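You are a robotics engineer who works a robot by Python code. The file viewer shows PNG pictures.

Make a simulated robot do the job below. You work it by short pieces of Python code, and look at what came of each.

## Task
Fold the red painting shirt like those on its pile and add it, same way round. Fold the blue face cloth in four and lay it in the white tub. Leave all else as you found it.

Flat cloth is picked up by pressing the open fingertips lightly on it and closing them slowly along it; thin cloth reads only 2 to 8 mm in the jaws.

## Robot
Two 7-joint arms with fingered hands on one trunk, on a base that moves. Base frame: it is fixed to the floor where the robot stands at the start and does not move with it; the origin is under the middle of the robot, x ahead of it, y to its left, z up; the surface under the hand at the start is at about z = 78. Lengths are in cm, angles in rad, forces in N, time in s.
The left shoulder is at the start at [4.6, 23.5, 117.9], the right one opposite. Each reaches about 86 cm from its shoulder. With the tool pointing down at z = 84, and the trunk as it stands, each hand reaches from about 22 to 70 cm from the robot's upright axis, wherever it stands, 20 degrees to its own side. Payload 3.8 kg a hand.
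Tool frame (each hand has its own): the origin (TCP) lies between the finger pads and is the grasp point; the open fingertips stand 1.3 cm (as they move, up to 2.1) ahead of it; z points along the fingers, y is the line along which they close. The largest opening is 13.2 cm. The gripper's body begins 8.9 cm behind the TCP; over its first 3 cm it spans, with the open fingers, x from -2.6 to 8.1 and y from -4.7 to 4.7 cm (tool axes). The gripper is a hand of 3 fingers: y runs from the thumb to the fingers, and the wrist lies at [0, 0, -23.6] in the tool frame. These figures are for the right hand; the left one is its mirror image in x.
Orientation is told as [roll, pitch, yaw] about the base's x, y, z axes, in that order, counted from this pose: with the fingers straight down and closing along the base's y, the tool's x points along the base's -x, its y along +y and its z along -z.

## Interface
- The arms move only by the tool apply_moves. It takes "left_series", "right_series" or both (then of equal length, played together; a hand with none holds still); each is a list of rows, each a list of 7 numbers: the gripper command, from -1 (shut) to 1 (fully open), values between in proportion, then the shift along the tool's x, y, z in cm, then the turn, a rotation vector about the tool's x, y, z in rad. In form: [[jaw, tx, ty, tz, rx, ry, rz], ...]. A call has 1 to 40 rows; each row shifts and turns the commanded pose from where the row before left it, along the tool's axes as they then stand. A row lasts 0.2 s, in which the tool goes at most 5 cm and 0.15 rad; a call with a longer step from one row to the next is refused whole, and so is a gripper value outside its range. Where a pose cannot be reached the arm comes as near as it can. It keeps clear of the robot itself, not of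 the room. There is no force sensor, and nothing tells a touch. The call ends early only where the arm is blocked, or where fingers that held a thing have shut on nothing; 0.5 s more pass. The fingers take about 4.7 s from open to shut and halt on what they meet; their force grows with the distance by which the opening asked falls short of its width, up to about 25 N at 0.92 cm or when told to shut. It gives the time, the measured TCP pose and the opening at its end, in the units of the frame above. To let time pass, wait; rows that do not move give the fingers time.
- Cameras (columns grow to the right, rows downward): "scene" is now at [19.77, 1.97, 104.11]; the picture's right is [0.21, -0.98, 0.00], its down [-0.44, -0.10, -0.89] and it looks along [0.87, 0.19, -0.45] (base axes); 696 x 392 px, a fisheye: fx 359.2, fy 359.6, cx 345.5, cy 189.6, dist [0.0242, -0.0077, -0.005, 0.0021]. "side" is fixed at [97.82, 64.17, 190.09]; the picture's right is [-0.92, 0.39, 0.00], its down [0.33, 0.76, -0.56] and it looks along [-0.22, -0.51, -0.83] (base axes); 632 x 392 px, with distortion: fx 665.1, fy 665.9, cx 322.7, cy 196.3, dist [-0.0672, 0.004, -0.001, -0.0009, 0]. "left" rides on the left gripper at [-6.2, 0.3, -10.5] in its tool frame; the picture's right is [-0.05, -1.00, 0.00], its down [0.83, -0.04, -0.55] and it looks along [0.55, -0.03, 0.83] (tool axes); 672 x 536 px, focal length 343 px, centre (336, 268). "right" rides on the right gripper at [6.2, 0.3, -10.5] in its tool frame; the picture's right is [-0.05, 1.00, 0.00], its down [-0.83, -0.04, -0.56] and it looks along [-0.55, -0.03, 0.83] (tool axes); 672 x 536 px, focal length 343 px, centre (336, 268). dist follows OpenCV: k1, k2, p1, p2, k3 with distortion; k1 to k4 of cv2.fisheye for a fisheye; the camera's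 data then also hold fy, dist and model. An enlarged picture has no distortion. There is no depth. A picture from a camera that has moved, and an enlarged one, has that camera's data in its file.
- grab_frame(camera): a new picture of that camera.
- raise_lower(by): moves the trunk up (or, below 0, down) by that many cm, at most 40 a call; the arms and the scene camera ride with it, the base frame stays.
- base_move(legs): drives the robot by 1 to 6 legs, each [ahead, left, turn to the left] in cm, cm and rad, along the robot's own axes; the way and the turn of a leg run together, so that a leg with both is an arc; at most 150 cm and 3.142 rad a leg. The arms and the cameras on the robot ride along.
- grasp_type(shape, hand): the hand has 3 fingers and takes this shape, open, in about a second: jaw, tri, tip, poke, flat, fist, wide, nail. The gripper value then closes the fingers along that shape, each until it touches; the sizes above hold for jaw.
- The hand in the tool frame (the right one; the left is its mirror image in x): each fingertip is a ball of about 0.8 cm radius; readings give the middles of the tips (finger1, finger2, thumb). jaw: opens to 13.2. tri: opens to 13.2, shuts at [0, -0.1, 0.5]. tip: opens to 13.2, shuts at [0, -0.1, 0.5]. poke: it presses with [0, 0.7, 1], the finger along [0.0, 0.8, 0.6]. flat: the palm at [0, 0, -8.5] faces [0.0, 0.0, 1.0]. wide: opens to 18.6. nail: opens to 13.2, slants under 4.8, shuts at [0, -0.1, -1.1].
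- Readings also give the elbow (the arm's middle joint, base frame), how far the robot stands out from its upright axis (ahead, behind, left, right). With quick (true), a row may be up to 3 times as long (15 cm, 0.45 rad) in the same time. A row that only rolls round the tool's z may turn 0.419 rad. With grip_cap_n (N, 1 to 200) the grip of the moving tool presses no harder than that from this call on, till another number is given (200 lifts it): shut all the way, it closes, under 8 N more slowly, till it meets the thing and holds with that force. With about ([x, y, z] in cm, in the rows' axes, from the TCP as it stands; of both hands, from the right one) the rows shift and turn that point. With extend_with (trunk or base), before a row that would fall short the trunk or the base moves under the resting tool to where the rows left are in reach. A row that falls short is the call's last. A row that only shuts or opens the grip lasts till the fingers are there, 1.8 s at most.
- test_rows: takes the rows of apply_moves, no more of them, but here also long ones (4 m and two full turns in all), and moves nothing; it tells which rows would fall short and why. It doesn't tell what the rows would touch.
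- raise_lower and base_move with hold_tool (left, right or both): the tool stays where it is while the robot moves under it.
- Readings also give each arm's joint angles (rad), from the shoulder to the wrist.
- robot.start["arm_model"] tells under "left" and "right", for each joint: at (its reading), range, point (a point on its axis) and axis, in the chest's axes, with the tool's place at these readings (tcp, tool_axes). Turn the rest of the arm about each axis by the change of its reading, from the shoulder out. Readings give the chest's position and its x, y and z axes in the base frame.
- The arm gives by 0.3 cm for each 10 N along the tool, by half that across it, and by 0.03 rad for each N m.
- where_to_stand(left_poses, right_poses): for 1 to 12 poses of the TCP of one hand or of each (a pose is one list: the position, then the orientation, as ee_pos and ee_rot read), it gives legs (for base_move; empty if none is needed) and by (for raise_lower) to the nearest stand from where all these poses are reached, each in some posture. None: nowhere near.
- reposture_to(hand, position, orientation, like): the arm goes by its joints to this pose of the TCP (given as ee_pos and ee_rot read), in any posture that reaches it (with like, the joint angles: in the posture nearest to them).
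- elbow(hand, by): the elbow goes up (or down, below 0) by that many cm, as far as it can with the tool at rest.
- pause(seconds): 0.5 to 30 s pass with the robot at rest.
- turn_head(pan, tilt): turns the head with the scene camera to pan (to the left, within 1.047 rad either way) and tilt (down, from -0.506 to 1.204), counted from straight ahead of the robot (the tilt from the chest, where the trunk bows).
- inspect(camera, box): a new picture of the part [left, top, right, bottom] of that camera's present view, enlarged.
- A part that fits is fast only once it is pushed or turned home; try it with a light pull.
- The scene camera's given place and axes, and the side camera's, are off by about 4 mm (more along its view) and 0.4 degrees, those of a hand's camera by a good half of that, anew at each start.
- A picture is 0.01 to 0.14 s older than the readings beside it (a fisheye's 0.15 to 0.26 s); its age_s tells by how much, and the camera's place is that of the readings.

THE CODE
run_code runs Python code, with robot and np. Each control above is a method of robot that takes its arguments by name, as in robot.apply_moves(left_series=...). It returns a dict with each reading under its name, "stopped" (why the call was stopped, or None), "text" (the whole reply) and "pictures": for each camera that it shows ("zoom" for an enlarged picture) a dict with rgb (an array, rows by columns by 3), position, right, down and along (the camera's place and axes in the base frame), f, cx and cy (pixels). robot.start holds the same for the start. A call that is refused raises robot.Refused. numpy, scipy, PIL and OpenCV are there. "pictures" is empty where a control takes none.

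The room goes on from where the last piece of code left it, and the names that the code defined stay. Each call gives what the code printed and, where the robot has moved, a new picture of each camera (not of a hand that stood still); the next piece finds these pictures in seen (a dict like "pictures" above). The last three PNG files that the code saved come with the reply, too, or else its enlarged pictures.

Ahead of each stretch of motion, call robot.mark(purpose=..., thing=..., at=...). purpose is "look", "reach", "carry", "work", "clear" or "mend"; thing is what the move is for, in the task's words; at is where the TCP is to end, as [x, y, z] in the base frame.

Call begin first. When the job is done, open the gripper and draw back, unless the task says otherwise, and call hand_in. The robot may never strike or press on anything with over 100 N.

Request:
begin()

```text
The code runs in /workdir/runs/start0.
t: 0.0
left_ee_pos: [49.8, 26.72, 101.12]
left_ee_rot: [-0.005, 0.003, 0.002]
left_grip_width: 13.18
left_shape: jaw
left_fingertips: [[-1.24, 7.39, 0.51], [1.18, 7.44, 0.54], [0.02, -7.54, 0.44]]
left_joint angles: [1.815, 1.274, -1.435, 1.677, -1.326, 1.518, -0.784]
left_elbow: [26.8, 45.89, 125.6]
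right_ee_pos: [56.82, -14.96, 92.29]
right_ee_rot: [-0.004, 0.0, -0.003]
right_grip_width: 13.18
right_shape: jaw
right_fingertips: [[1.14, 7.35, 0.47], [-1.24, 7.41, 0.5], [0.02, -7.46, 0.38]]
right_joint angles: [1.388, 0.649, -0.773, 1.292, 1.194, -1.831, -0.78]
right_elbow: [34.4, -33.48, 109.41]
trunk travel left (down, up): [-45.9, 2.3]
robot x, y, heading: [-0.11, 0.19, 0.001]
stands out: [62.0, 28.0, 53.0, 41.0]
chest position: [0.21, -0.01, 116.4]
chest axes: [[0.9742, 0.0, -0.2258], [0.0, 1.0, 0.0], [0.2258, 0.0, 0.9742]]
head pan, tilt: [0.213, 0.469]
at 0 s; pictures: scene, right, left, side
```

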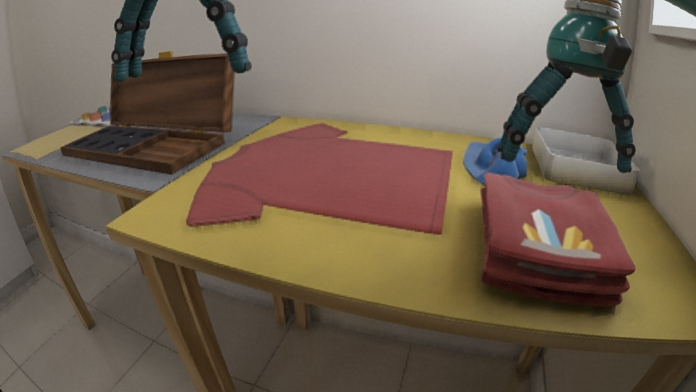

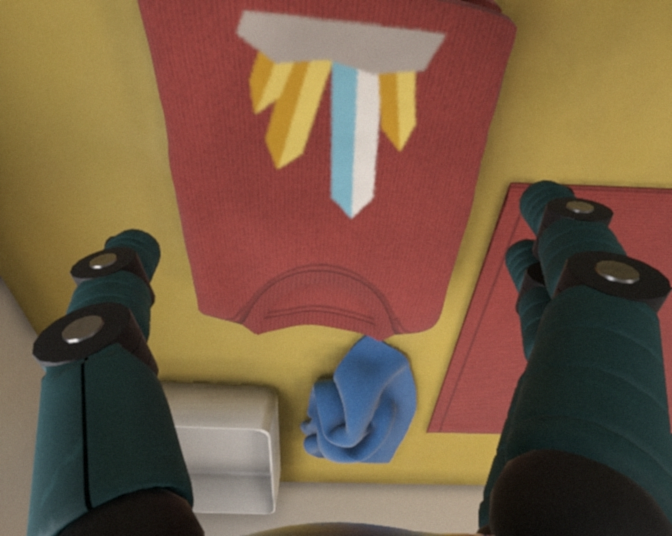

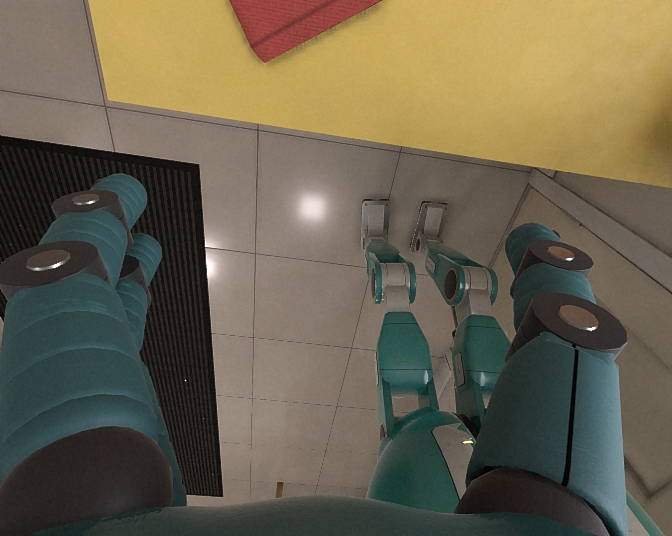

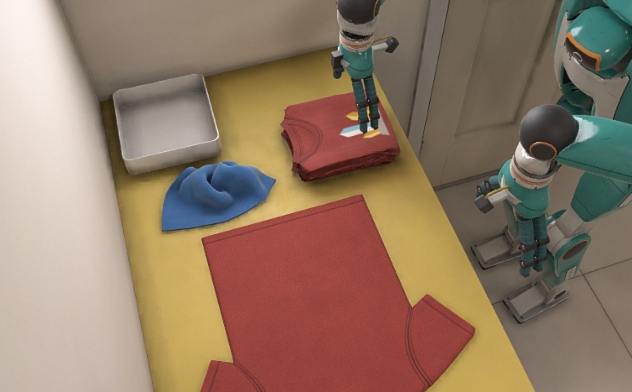

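```python
import numpy as np, cv2
from PIL import Image
S=robot.start
print(S.keys())
for k,v in S['pictures'].items():
    print(k,{a:(b if a!='rgb' else b.shape) for a,b in v.items()})
print(S['arm_model'])
r=robot.inspect(camera='side',box=[260,70,420,200]); Image.fromarray(r['pictures']['zoom']['rgb']).save('a.png')
print({a:(b if a!='rgb' else b.shape) for a,b in r['pictures']['zoom'].items()})
r=robot.inspect(camera='scene',box=[450,130,670,320]); Image.fromarray(r['pictures']['zoom']['rgb']).save('b.png')
r=robot.inspect(camera='side',box=[140,140,300,250]); Image.fromarray(r['pictures']['zoom']['rgb']).save('c.png')
```

```text
dict_keys(['stopped', 'text', 't', 'left_ee_pos', 'left_ee_rot', 'left_grip_width', 'left_shape', 'left_fingertips', 'left_joint angles', 'left_elbow', 'right_ee_pos', 'right_ee_rot', 'right_grip_width', 'right_shape', 'right_fingertips', 'right_joint angles', 'right_elbow', 'trunk travel left (down, up)', 'robot x, y, heading', 'stands out', 'chest position', 'chest axes', 'head pan, tilt', 'pictures', 'arm_model'])
scene {'position': array([ 19.77,   1.97, 104.11]), 'right': array([ 0.2119, -0.9773,  0.    ]), 'down': array([-0.4421, -0.0959, -0.8918]), 'along': array([ 0.8716,  0.189 , -0.4524]), 'f': 359.2, 'cx': 345.5, 'cy': 189.6, 'fy': 359.6, 'dist': array([ 0.0242, -0.0077, -0.005 ,  0.0021]), 'model': 'fisheye', 'age_s': 0.223, 'rgb': (392, 696, 3)}
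right {'position': array([ 50.66, -14.6 , 102.84]), 'right': array([ 0.054 ,  0.9985, -0.0036]), 'down': array([ 0.8305, -0.0429,  0.5554]), 'along': array([ 0.5544, -0.0328, -0.8317]), 'f': 342.8, 'cx': 336.0, 'cy': 268.0, 'age_s': 0.106, 'rgb': (536, 672, 3)}
left {'position': array([ 56.  ,  27.17, 111.58]), 'right': array([ 0.0551, -0.9985,  0.0056]), 'down': array([-0.829 , -0.0426,  0.5575]), 'along': array([-0.5565, -0.0354, -0.8301]), 'f': 342.8, 'cx': 336.0, 'cy': 268.0, 'age_s': 0.114, 'rgb': (536, 672, 3)}
side {'position': array([ 97.82,  64.17, 190.09]), 'right': array([-0.9194,  0.3932,  0.    ]), 'down': array([ 0.3261,  0.7626, -0.5586]), 'along': array([-0.2197, -0.5136, -0.8294]), 'f': 665.1, 'cx': 322.7, 'cy': 196.3, 'fy': 665.9, 'dist': array([-0.0672,  0.004 , -0.001 , -0.0009,  0.    ]), 'model': 'radial', 'age_s': 0.118, 'rgb': (392, 632, 3)}
{'left': {'at': [1.81444, 1.27339, -1.43379, 1.67744, -1.32558, 1.51826, -0.78313], 'range': [[-1.15192, 2.96706], [-0.40143, 2.56563], [-2.56563, 2.56563], [0.03491, 2.51327], [-2.86234, 2.86234], [-2.00713, 2.00713], [-3.00197, 3.00197]], 'point': [[2.0, 17.39, 0.0], [3.98, 23.54, 2.42], [9.26, 30.79, 6.04], [23.83, 45.85, 14.92], [32.34, 41.13, 17.12], [46.49, 26.84, 19.34], [47.72, 26.81, 13.98]], 'axis': [[0.0, -0.9553, -0.2955], [-0.2413, -0.2868, 0.9271], [-0.5459, -0.7497, -0.374], [0.3486, 0.2027, -0.9151], [-0.6994, 0.7062, -0.11], [0.6899, 0.7073, 0.1542], [-0.2232, 0.0052, 0.9748]], 'slides': [False, False, False, False, False, False, False], 'tcp': [51.77, 26.72, -3.69], 'tool_axes': [[-0.9748, -0.0024, -0.2232], [-0.0012, 1.0, -0.0057], [0.2232, -0.0052, -0.9748]]}, 'right': {'at': [1.38736, 0.64944, -0.77318, 1.29085, 1.19398, -1.83085, -0.78051], 'range': [[-1.15192, 2.96706], [-0.40143, 2.56563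], [-2.56563, 2.56563], [0.03491, 2.51327], [-2.86234, 2.86234], [-2.00713, 2.00713], [-3.00197, 3.00197]], 'point': [[2.0, -17.39, 0.0], [4.01, -23.8, 1.59], [12.94, -27.45, 0.99], [34.87, -33.55, 0.87], [42.98, -28.76, 4.16], [55.25, -14.89, 12.31], [56.5, -14.91, 6.95]], 'axis': [[0.0, -0.9553, 0.2955], [-0.1824, -0.2906, -0.9393], [0.9238, -0.3777, -0.0626], [-0.1135, -0.4262, 0.8975], [0.6067, 0.6856, 0.4023], [0.6898, -0.7056, 0.1621], [0.2257, -0.0032, -0.9742]], 'slides': [False, False, False, False, False, False, False], 'tcp': [60.59, -14.96, -10.72], 'tool_axes': [[-0.9742, 0.0028, -0.2257], [0.0035, 1.0, -0.0024], [0.2257, -0.0032, -0.9742]]}}
{'position': array([ 97.82,  64.17, 190.09]), 'right': array([-0.9194,  0.3932,  0.    ]), 'down': array([ 0.3261,  0.7626, -0.5586]), 'along': array([-0.2197, -0.5136, -0.8294]), 'f': 1988.1, 'cx': 263.8, 'cy': 378.3, 'age_s': 0.118, 'rgb': (389, 632, 3)}
at 0 s; pictures: a.png, b.png, c.png
```

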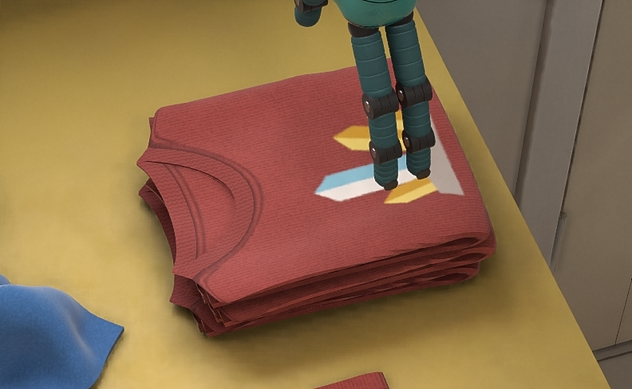

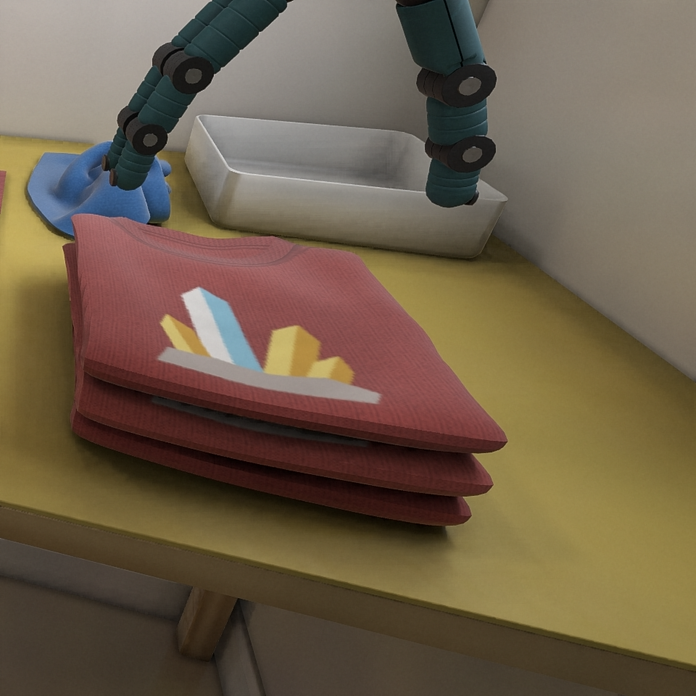

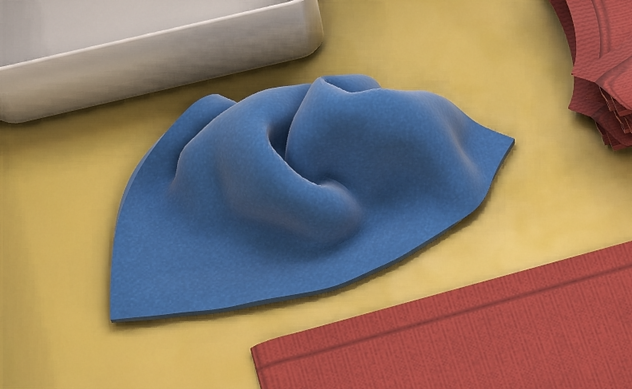

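```python
def proj(cam,P):
    P=np.asarray(P,float); d=P-cam['position']
    x=d@cam['right']; y=d@cam['down']; z=d@cam['along']
    f=cam['f']; fy=cam.get('fy',f); m=cam.get('model')
    if m=='fisheye':
        r=np.hypot(x,y); th=np.arctan2(r,z); k=cam['dist']
        td=th*(1+k[0]*th**2+k[1]*th**4+k[2]*th**6+k[3]*th**8)
        s=td/np.maximum(r,1e-9); u=x*s; v=y*s
    else:
        z=np.where(z>1e-3,z,1e-3)
        u=x/z; v=y/z
        if m=='radial':
            k1,k2,p1,p2,k3=cam['dist']; r2=u*u+v*v; g=1+k1*r2+k2*r2**2+k3*r2**3
            u,v=u*g+2*p1*u*v+p2*(r2+2*u*u), v*g+p1*(r2+2*v*v)+2*p2*u*v
    return np.stack([f*u+cam['cx'],fy*v+cam['cy']],-1)
def ray(cam,px):
    f=cam['f']; fy=cam.get('fy',f); m=cam.get('model')
    K=np.array([[f,0,cam['cx']],[0,fy,cam['cy']],[0,0,1]])
    p=np.array(px,float).reshape(1,1,2)
    if m=='fisheye':
        u=(px[0]-cam['cx'])/f; v=(px[1]-cam['cy'])/fy; td=np.hypot(u,v); th=td; k=cam['dist']
        for _ in range(30): th=td/(1+k[0]*th**2+k[1]*th**4+k[2]*th**6+k[3]*th**8)
        d=np.array([u/td*np.sin(th),v/td*np.sin(th),np.cos(th)])
    else:
        if m=='radial': u,v=cv2.undistortPoints(p,K,np.array(cam['dist'],float))[0,0]
        else: u=(px[0]-cam['cx'])/f; v=(px[1]-cam['cy'])/fy
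        d=np.array([u,v,1.])
    w=d[0]*cam['right']+d[1]*cam['down']+d[2]*cam['along']
    return w/np.linalg.norm(w)
def onz(cam,px,z=78.):
    w=ray(cam,px); o=cam['position']; return o+w*(z-o[2])/w[2]
def tri(*obs):
    A=np.zeros((3,3)); b=np.zeros(3)
    for cam,px in obs:
        w=ray(cam,px); M=np.eye(3)-np.outer(w,w); A+=M; b+=M@cam['position']
    P=np.linalg.solve(A,b)
    return P,[round(float(np.linalg.norm(np.cross(ray(c,p),P-c['position']))),2) for c,p in obs]
def ortho(cam,z=78.,xr=(30,120),yr=(-50,70),s=8,grid=10):
    xs=xr[1]-(np.arange(int((xr[1]-xr[0])*s))+.5)/s; ys=yr[1]-(np.arange(int((yr[1]-yr[0])*s))+.5)/s
    X,Y=np.meshgrid(xs,ys,indexing='ij'); P=np.stack([X,Y,np.full_like(X,z)],-1)
    uv=proj(cam,P).astype(np.float32)
    im=cv2.remap(np.ascontiguousarray(cam['rgb']),uv[...,0],uv[...,1],cv2.INTER_CUBIC)
    if grid:
        ov=im.copy()
        for x in range(int(np.ceil(xr[0]/grid)*grid),int(xr[1])+1,grid):
            r=int((xr[1]-x)*s); cv2.line(ov,(0,r),(im.shape[1],r),(255,255,255),1); cv2.putText(im,str(x),(2,r-2),0,.4,(0,255,255),1);cv2.putText(ov,str(x),(2,r-2),0,.4,(0,255,255),1)
        for y in range(int(np.ceil(yr[0]/grid)*grid),int(yr[1])+1,grid):
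            c=int((yr[1]-y)*s); cv2.line(ov,(c,0),(c,im.shape[0]),(255,255,255),1); cv2.putText(im,str(y),(c+2,12),0,.4,(0,255,255),1);cv2.putText(ov,str(y),(c+2,12),0,.4,(0,255,255),1)
        im=cv2.addWeighted(im,.7,ov,.3,0)
    return im
def save(im,n): Image.fromarray(im).save(n)
P0=S['pictures']
save(ortho(P0['side']),'a.png'); save(ortho(P0['scene']),'b.png'); save(ortho(P0['right']),'c.png')
print(tri((P0['side'],(362,194.5)),(P0['scene'],(443,234)),(P0['right'],(510,183))))
print(tri((P0['side'],(202,238.5)),(P0['scene'],(452,151)),(P0['right'],(427,432))))
print(tri((P0['side'],(475,329)),(P0['scene'],(187,225)),(P0['left'],(265,63))))
```

```text
(array([60.4022224 , -2.40409812, 77.93524912]), [0.22, 0.12, 0.25])
(array([93.61039389, -5.40044634, 77.68217327]), [0.17, 0.1, 0.21])
(array([54.14448782, 32.41359608, 78.28511069]), [0.33, 0.13, 0.43])
at 0 s; pictures: a.png, b.png, c.png
```

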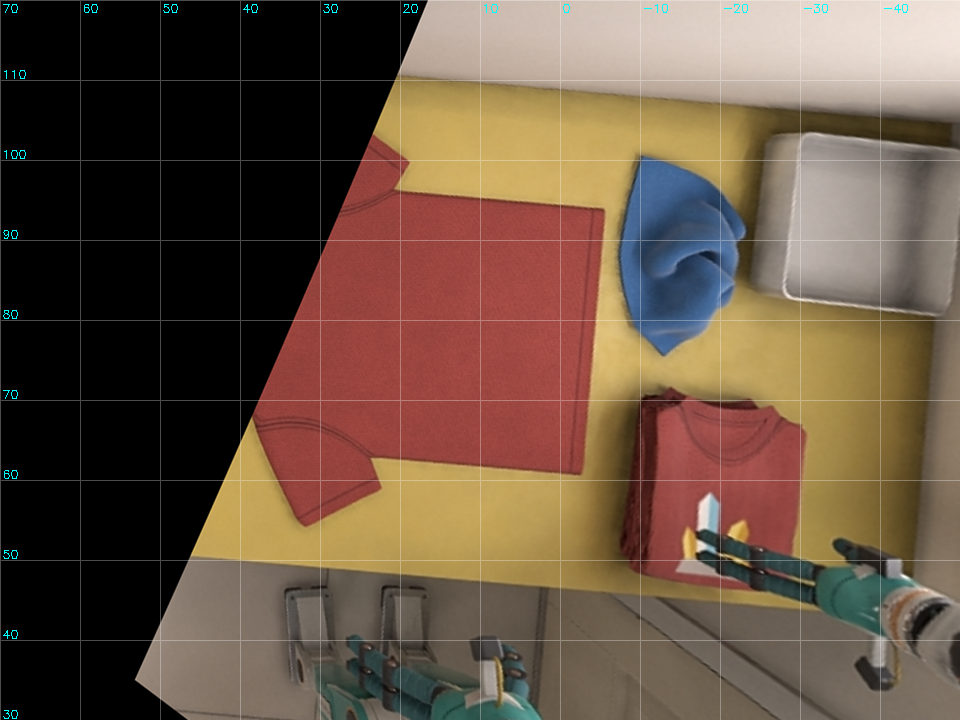

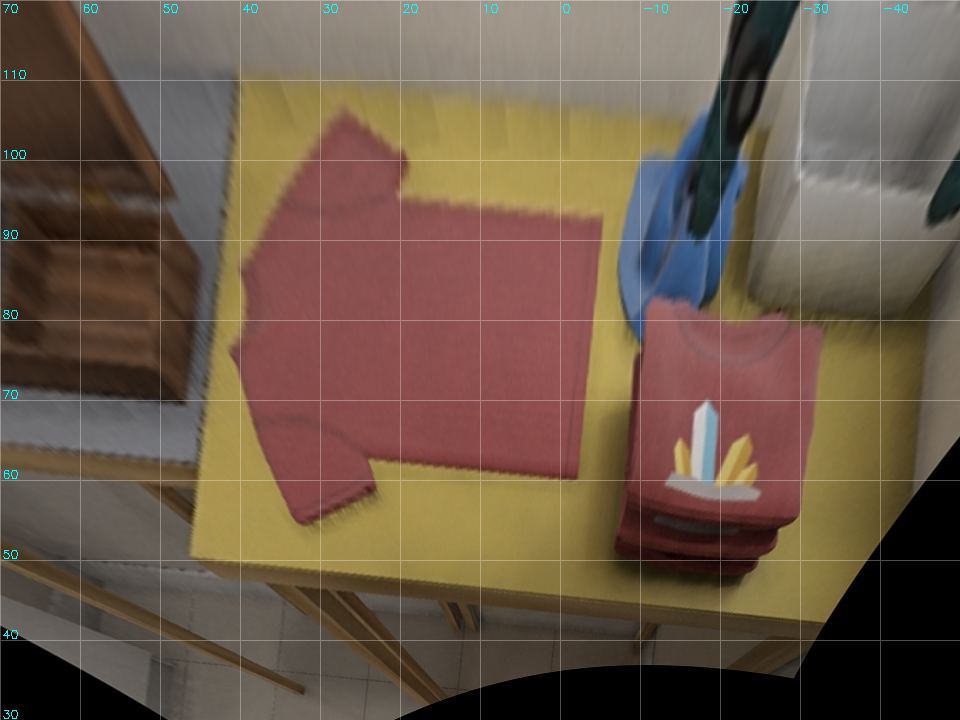

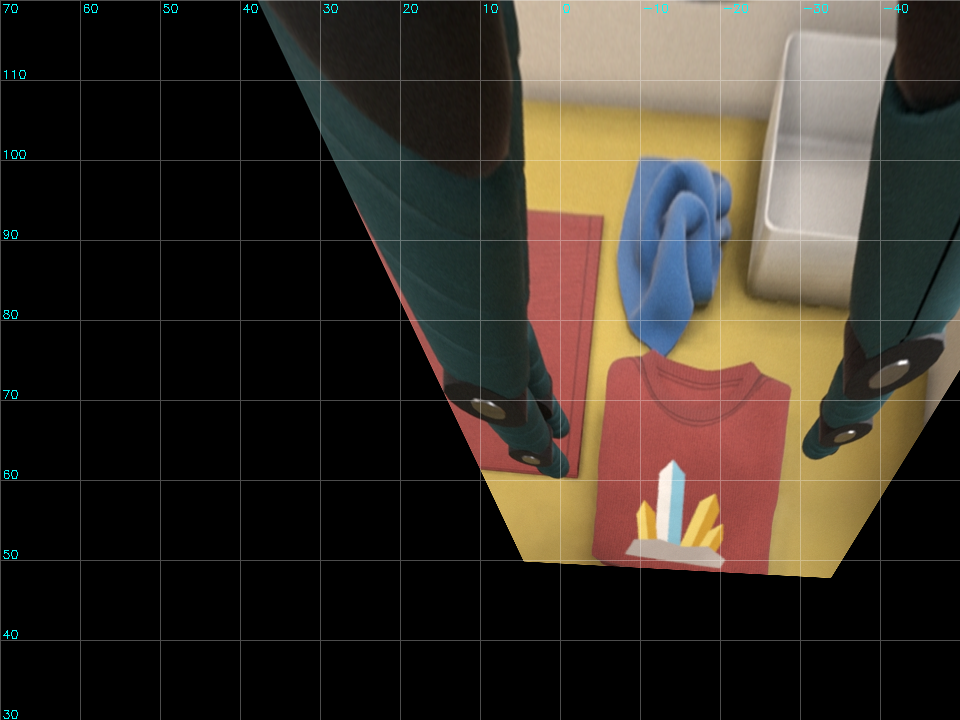

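```python
Z={}
def zoom(cam,box,n=None,up=1):
    r=robot.inspect(camera=cam,box=box)['pictures']['zoom']
    if n:
        im=r['rgb']
        if up!=1: im=cv2.resize(im,None,fx=up,fy=up,interpolation=cv2.INTER_CUBIC)
        save(im,n)
    return r
Z['p1']=zoom('side',[270,125,360,190],'a.png',2)
Z['p2']=zoom('side',[325,125,415,190],'b.png',2)
Z['c']=zoom('scene',[175,105,365,240],'c.png',1.5)
```

```text
at 0 s; pictures: a.png, b.png, c.png
```

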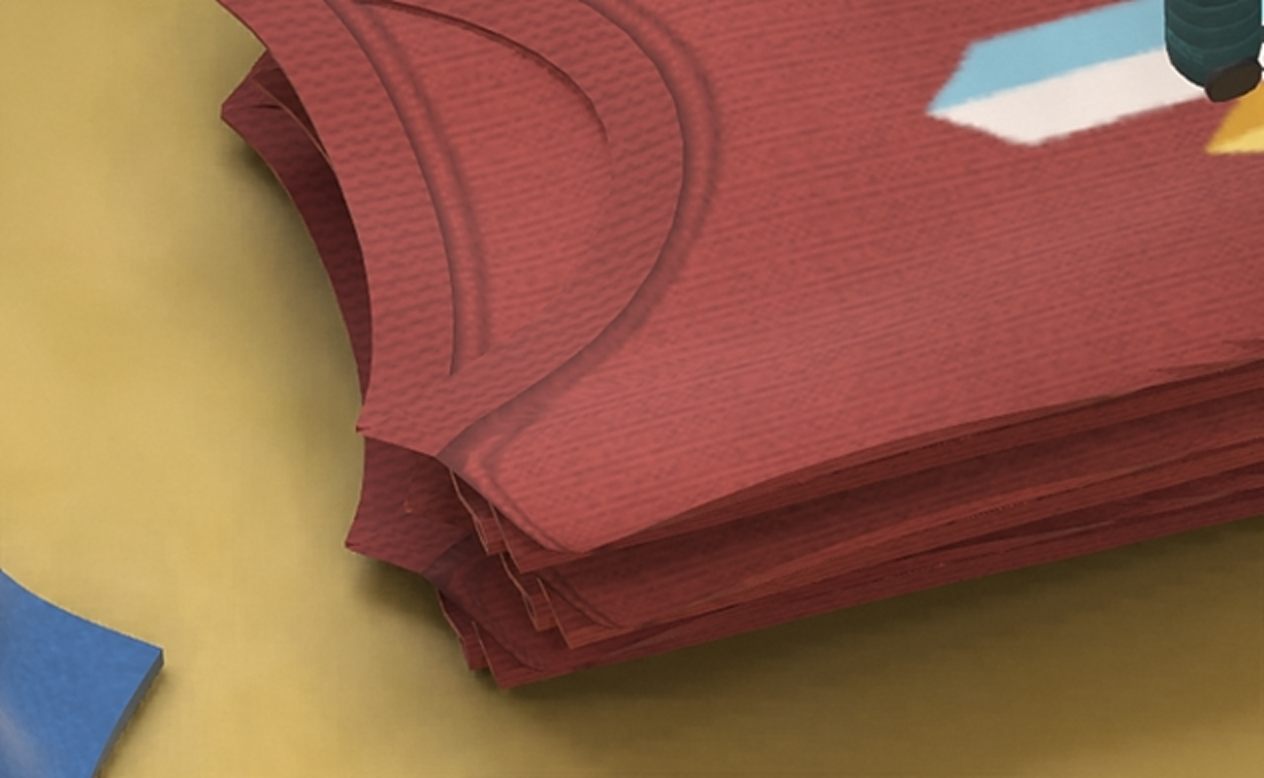

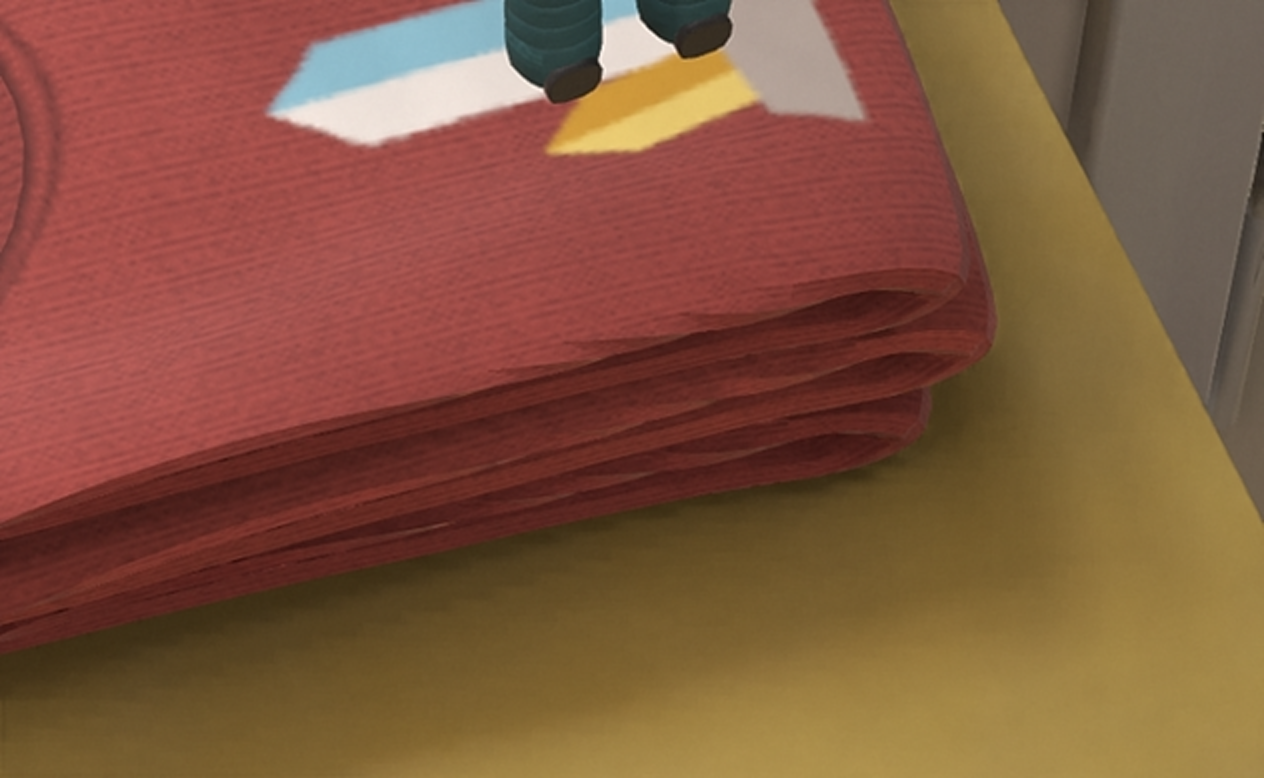

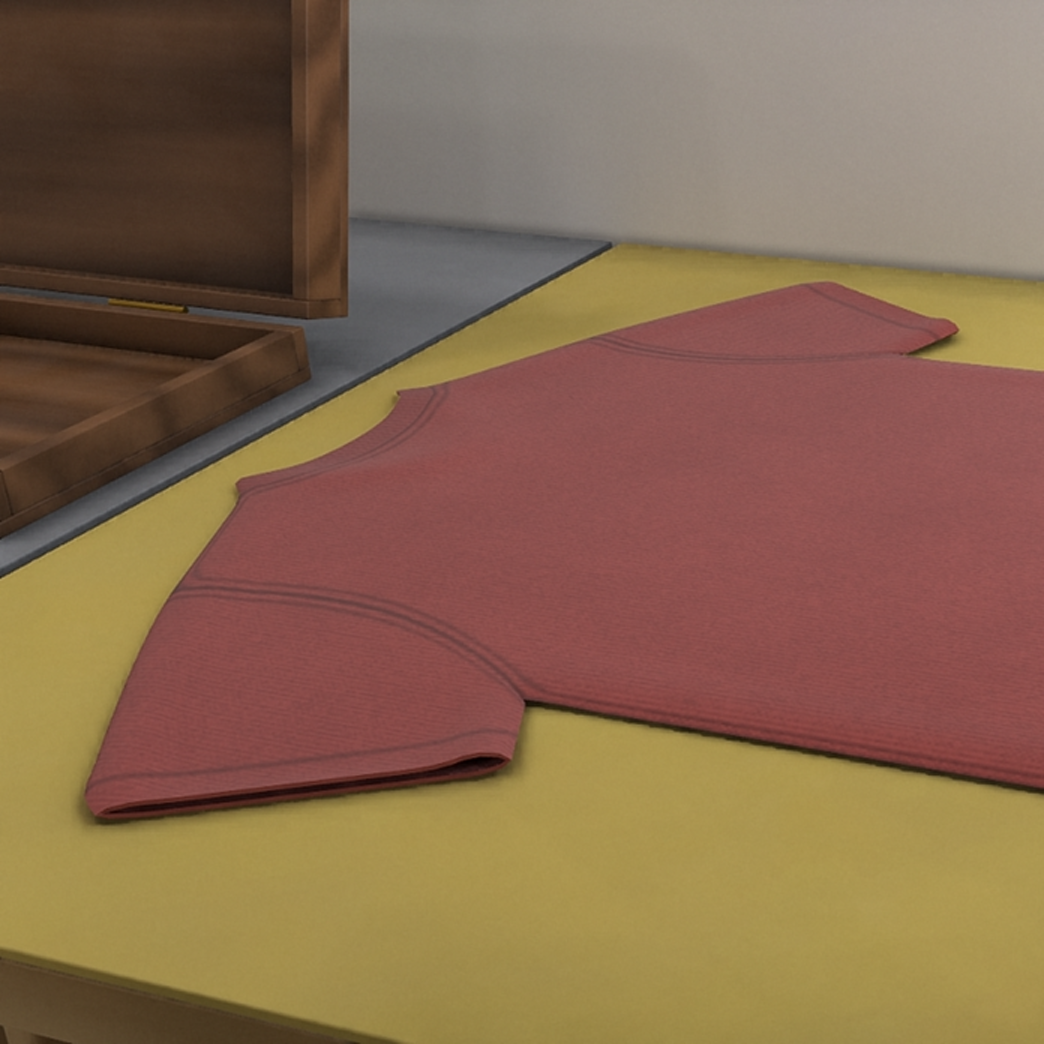

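```python
Z['p3']=zoom('right',[180,230,460,380],'a.png',1.5)
Z['p4']=zoom('scene',[465,215,565,315],'b.png',1.5)
Z['b1']=zoom('right',[280,320,440,480],'c.png',1.5)
```

```text
at 0 s; pictures: a.png, b.png, c.png
```

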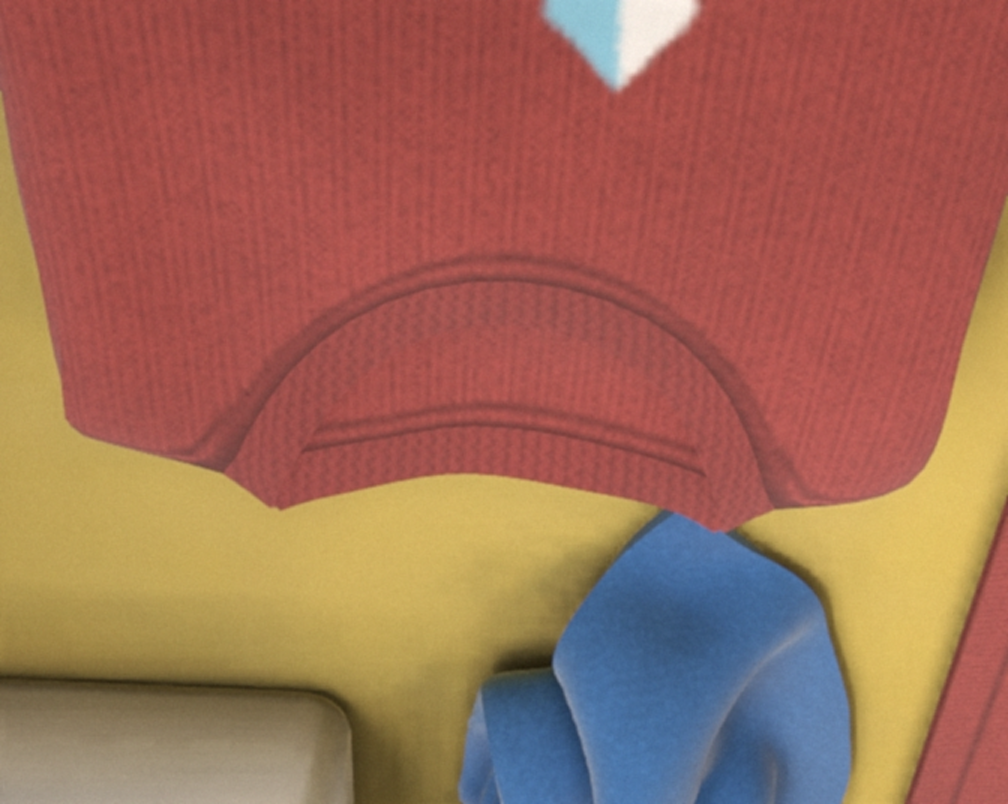

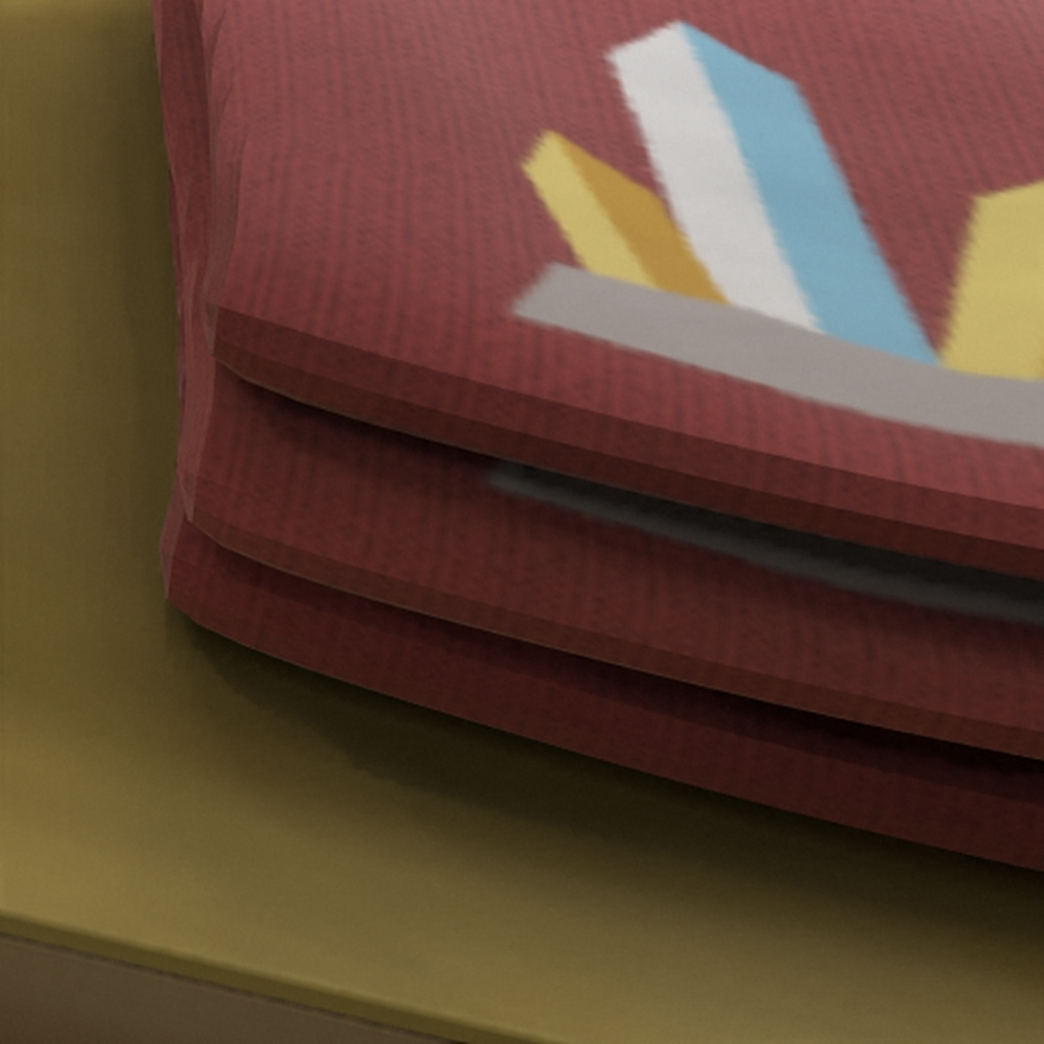

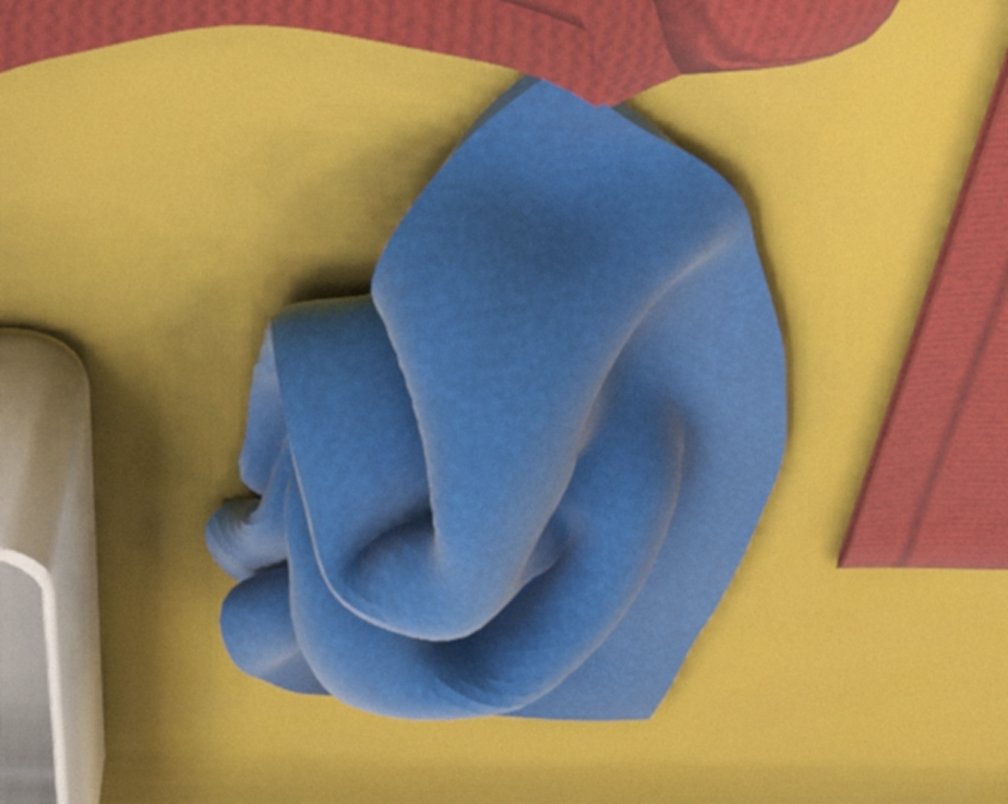

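```python
np.set_printoptions(precision=2,suppress=True,linewidth=160)
sd,sc,rt,lf=P0['side'],P0['scene'],P0['right'],P0['left']
print('collar tip L',tri((Z['p1'],(360/2,428/2)),(Z['p3'],(717/1.5,531/1.5))))
print('shoulder L',tri((Z['p1'],(570/2,550/2)),(Z['p3'],(915/1.5,478/1.5))))
print('print tip',tri((Z['p1'],(928/2,113/2)),(Z['p3'],(617/1.5,92/1.5)),(Z['p4'],(680/1.5,20/1.5))))
print('fold corner L',tri((Z['p2'],(962/2,280/2)),(rt,(516,26)),(Z['p4'],(215/1.5,305/1.5))))
print('shoulder R',tri((sd,(287,108)),(rt,(199,311)),(sc,(596,193))))
print('collar R',tri((sd,(281,122.5)),(rt,(258,334))))
print('fold corner R',onz(sc,(634,268),82.6))
for p in [(435,190),(470,180),(500,171),(410,175)]: print('door foot',onz(sd,p,0))
for p in [(530,170),(672,265),(530,185),(490,262)]: print('door foot L',onz(lf,p,0))
print('tub rim',tri((sd,(124,161)),(sc,(538,127))),tri((sd,(218,137)),(sc,(554,158))),tri((sd,(201,74)),(sc,(638,168))))
Z['r']=zoom('side',[440,0,632,330],'a.png',2)
Z['r2']=zoom('left',[330,180,560,536],'b.png',1.5)
```

```text
collar tip L (array([ 71.55, -12.4 ,  82.8 ]), [0.21, 0.21])
shoulder L (array([69.45, -8.26, 83.48]), [0.17, 0.17])
print tip (array([ 60.15, -14.48,  83.2 ]), [0.29, 0.27, 0.14])
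fold corner L (array([50.74, -6.48, 83.37]), [0.3, 0.21, 0.15])
shoulder R (array([ 67.44, -26.22,  82.86]), [0.09, 0.12, 0.2])
collar R (array([ 70.13, -22.27,  83.05]), [0.34, 0.34])
fold corner R [ 49.32 -24.12  82.6 ]
door foot [ 10.54 -40.61   0.  ]
door foot [ -2.88 -39.5    0.  ]
door foot [-14.76 -38.69   0.  ]
door foot [ 15.6  -49.75   0.  ]
door foot L [ 23.38 -39.38   0.  ]
door foot L [ -10.62 -109.19   -0.  ]
door foot L [ 18.35 -41.29   0.  ]
door foot L [-12.92 -37.22   0.  ]
tub rim (array([103.06, -26.65,  82.45]), [0.25, 0.25]) (array([ 83.48, -24.7 ,  82.18]), [0.17, 0.17]) (array([ 81.44, -42.96,  83.05]), [0.08, 0.08])
at 0 s; pictures: a.png, b.png
```

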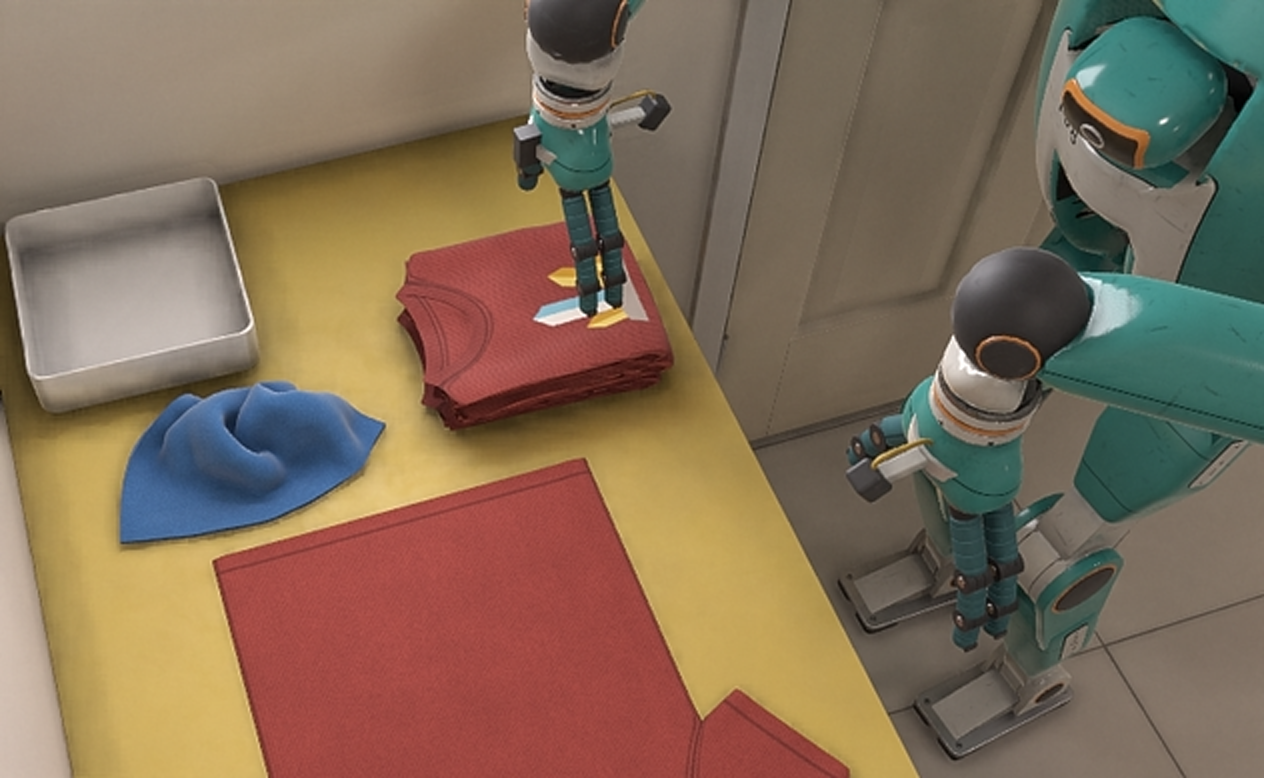

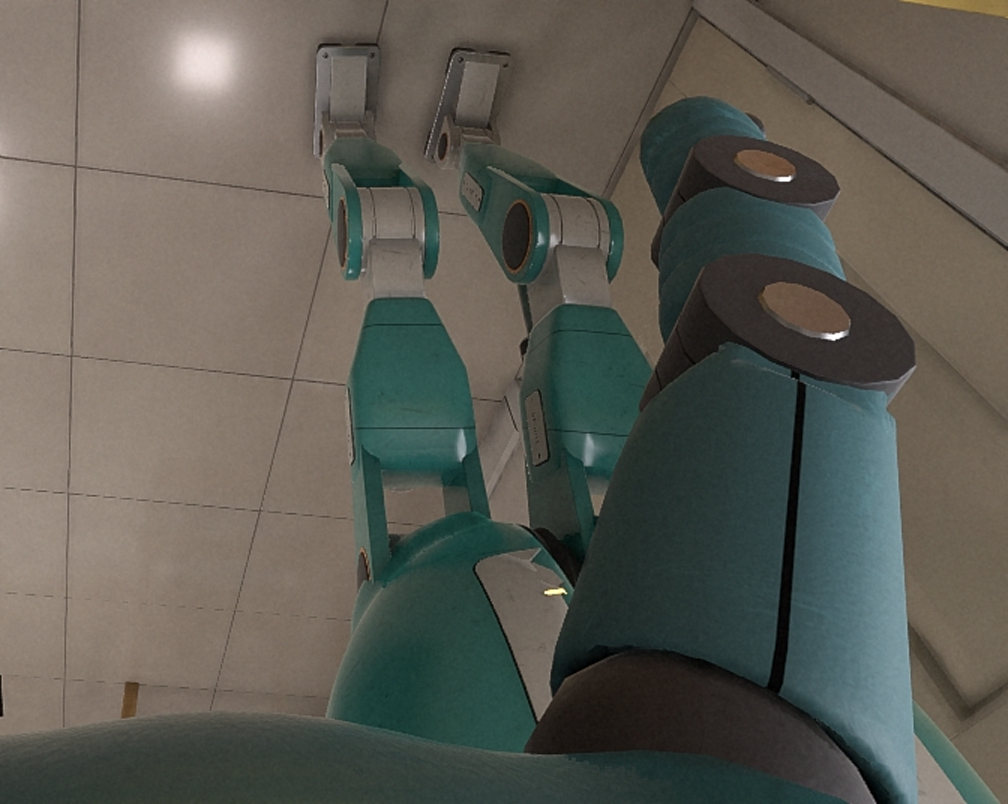

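```python
from scipy.spatial.transform import Rotation as Rot
print('knee',tri((Z['r'],(1080/2,592/2)),(Z['r2'],(342/1.5,235/1.5))))
print('toe',tri((Z['r'],(955/2,755/2)),(Z['r2'],(318/1.5,46/1.5))))
H0=np.array([77.0,-3.9]); TH=-0.088
U=np.array([-np.sin(TH),np.cos(TH)]); V=np.array([np.cos(TH),np.sin(TH)])
def sh(u,v,z=79.): p=H0+u*U+v*V; return np.array([p[0],p[1],z])
def uv(p): d=np.array(p[:2])-H0; return np.array([d@U,d@V])
for n,p in [('cuff near up',(108/1.5,815/1.5)),('cuff near low',(508/1.5,765/1.5)),('pit',(527/1.5,700/1.5)),('collar n',(237/1.5,485/1.5)),('collar f',(398/1.5,391/1.5)),('cuff far up',(822/1.5,282/1.5)),('cuff far low',(958/1.5,326/1.5)),('pit far',(903/1.5,353/1.5))]:
    q=onz(Z['c'],p,78.3); print(n,q,uv(q))
for p in [(362,194.5),(202,238.5),(475,329),(427,294),(411,308),(233,362),(212,360)]:
    q=onz(sd,p,78.2); print(p,q,uv(q))
for yaw in (np.pi/2+TH,-np.pi/2+TH):
  for vs in (23,20):
    L=[list(sh(32,vs))+[0,0,yaw],list(sh(32,-23))+[0,0,yaw],list(sh(32,9,92))+[0,0,yaw]]
    R=[list(sh(2,15.5))+[0,0,yaw],list(sh(2,-15.5))+[0,0,yaw]]
    r=robot.where_to_stand(left_poses=L,right_poses=R); print(yaw,vs,r['text'])
```

```text
knee (array([10.8 , 16.02, 49.76]), [0.14, 0.14])
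toe (array([14.13, 15.8 ,  9.86]), [0.2, 0.2])
cuff near up [53.87 31.54 78.3 ] [ 33.27 -26.15]
cuff near low [58.38 22.44 78.3 ] [ 24.6  -20.87]
pit [61.83 23.41 78.3 ] [ 25.87 -17.51]
collar n [74.58 40.48 78.3 ] [43.99 -6.31]
collar f [85.19 39.5  78.3 ] [43.96  4.34]
cuff far up [104.28  26.46  78.3 ] [32.64 24.51]
cuff far low [98.78 18.41 78.3 ] [24.14 19.74]
pit far [94.47 20.   78.3 ] [25.34 15.31]
(362, 194.5) [60.66 -2.38 78.2 ] [  0.08 -16.41]
(202, 238.5) [93.71 -5.25 78.2 ] [ 0.12 16.76]
(475, 329) [54.29 32.11 78.2 ] [ 33.88 -25.79]
(427, 294) [58.99 22.52 78.2 ] [ 24.74 -20.27]
(411, 308) [63.01 23.85 78.2 ] [ 26.41 -16.38]
(233, 362) [96.27 20.76 78.2 ] [26.26 17.03]
(212, 360) [99.54 18.99 78.2 ] [24.78 20.44]
1.4827963267948965 23 legs: None
by: None
1.4827963267948965 20 legs: None
by: None
-1.6587963267948966 23 legs: None
by: None
-1.6587963267948966 20 legs: None
by: None
at 0 s; pictures: scene, side
```

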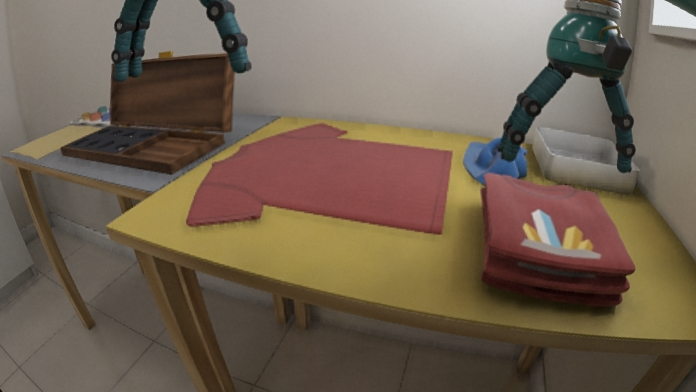

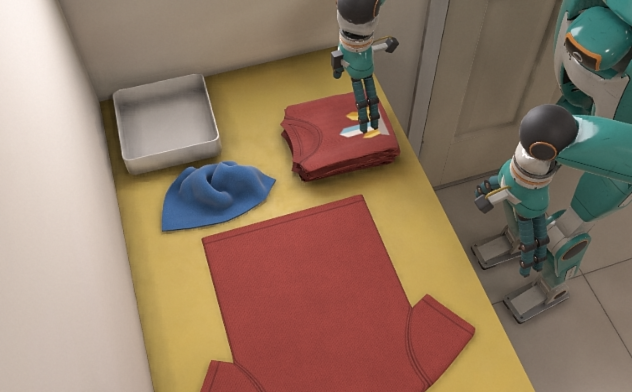

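```python
yaw=np.pi/2+TH
def wts(L=None,R=None):
    kw={}
    if L: kw['left_poses']=[[float(x) for x in p] for p in L]
    if R: kw['right_poses']=[[float(x) for x in p] for p in R]
    r=robot.where_to_stand(**kw); return r['text'].replace('\n',' ')
for yaw in (np.pi/2+TH,-np.pi/2+TH,TH):
    print('yaw',yaw)
    print(' near',wts([list(sh(32,-23))+[0,0,yaw],list(sh(32,6))+[0,0,yaw]],[list(sh(2,-15.5))+[0,0,yaw]]))
    print(' far',wts([list(sh(32,23))+[0,0,yaw],list(sh(32,-6))+[0,0,yaw]],[list(sh(2,15.5))+[0,0,yaw]]))
    print(' far only L',wts([list(sh(32,23))+[0,0,yaw]]))
AM=S['arm_model']
R0=np.diag([-1.,1,-1])
def rotm(rpy): return Rot.from_euler('xyz',rpy).as_matrix()@R0
def rpy(R): return Rot.from_matrix(R@R0.T).as_euler('xyz')
def fk(hand,q):
    m=AM[hand]; R=np.eye(3); t=np.zeros(3); pts=[];axs=[]
    for i in range(7):
        p=np.array(m['point'][i]); a=np.array(m['axis'][i]); a=a/np.linalg.norm(a)
        pts.append(R@p+t); axs.append(R@a)
        Ri=Rot.from_rotvec(a*(q[i]-m['at'][i])).as_matrix()
        t=t+R@(p-Ri@p); R=R@Ri
    return R@np.array(m['tcp'])+t, R@np.array(m['tool_axes']).T, np.array(pts),np.array(axs)
def chest(r): return np.array(r['chest position']),np.array(r['chest axes']).T
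c,A=chest(S)
for h in ('left','right'):
    p,R,pts,_=fk(h,S[h+'_joint angles']); print(c+A@p,rpy(A@R),c+A@pts[3],np.linalg.norm(np.diff(pts,axis=0),axis=1))
```

```text
yaw 1.4827963267948965
 near legs: [[30.0, -7.5, 0.0]] by: -10.0
 far legs: [[37.5, 7.5, 0.0]] by: -10.0
 far only L legs: [[37.5, 7.5, 0.0], [0.0, 0.0, -0.262]] by: -10.0
yaw -1.6587963267948966
 near legs: [[30.0, -7.5, 0.0]] by: -10.0
 far legs: [[37.5, 7.5, 0.0]] by: -10.0
 far only L legs: [[37.5, 7.5, 0.0], [0.0, 0.0, -0.262]] by: -10.0
yaw -0.088
 near legs: [[30.0, -7.5, 0.0]] by: -10.0
 far legs: [[37.5, 7.5, 0.0]] by: -10.0
 far only L legs: [[37.5, 7.5, 0.0], [0.0, 0.0, -0.262]] by: -10.0
[ 49.83  26.76 101.11] [-0.  0.  0.] [ 26.78  45.85 125.57] [ 6.9   9.67 22.76  9.98 20.23  5.5 ]
[ 56.81 -14.91  92.32] [-0. -0. -0.] [ 34.39 -33.54 109.39] [ 6.9   9.67 22.76  9.98 20.23  5.5 ]
at 0 s; pictures: scene, side
```

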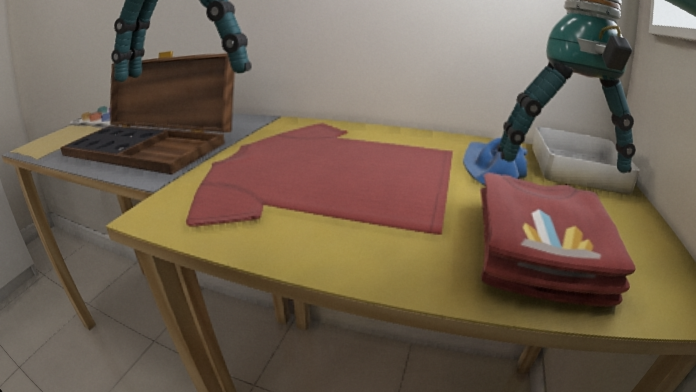

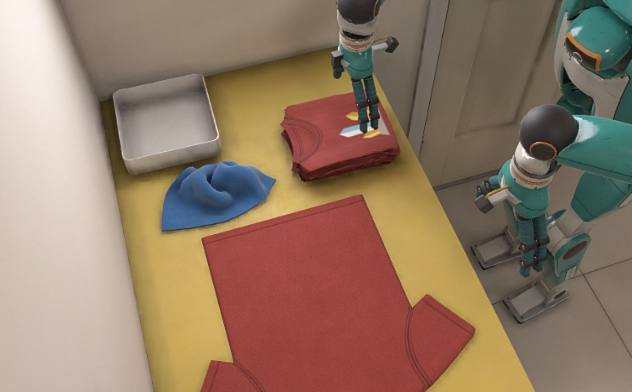

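```python
Z['r3']=zoom('side',[520,0,632,260],'a.png',2.5)
Z['r4']=zoom('left',[350,300,540,520],'b.png',1.5)
Z['t']=zoom('scene',[90,200,400,392],'c.png',1.5)
```

```text
at 0 s; pictures: a.png, b.png, c.png
```

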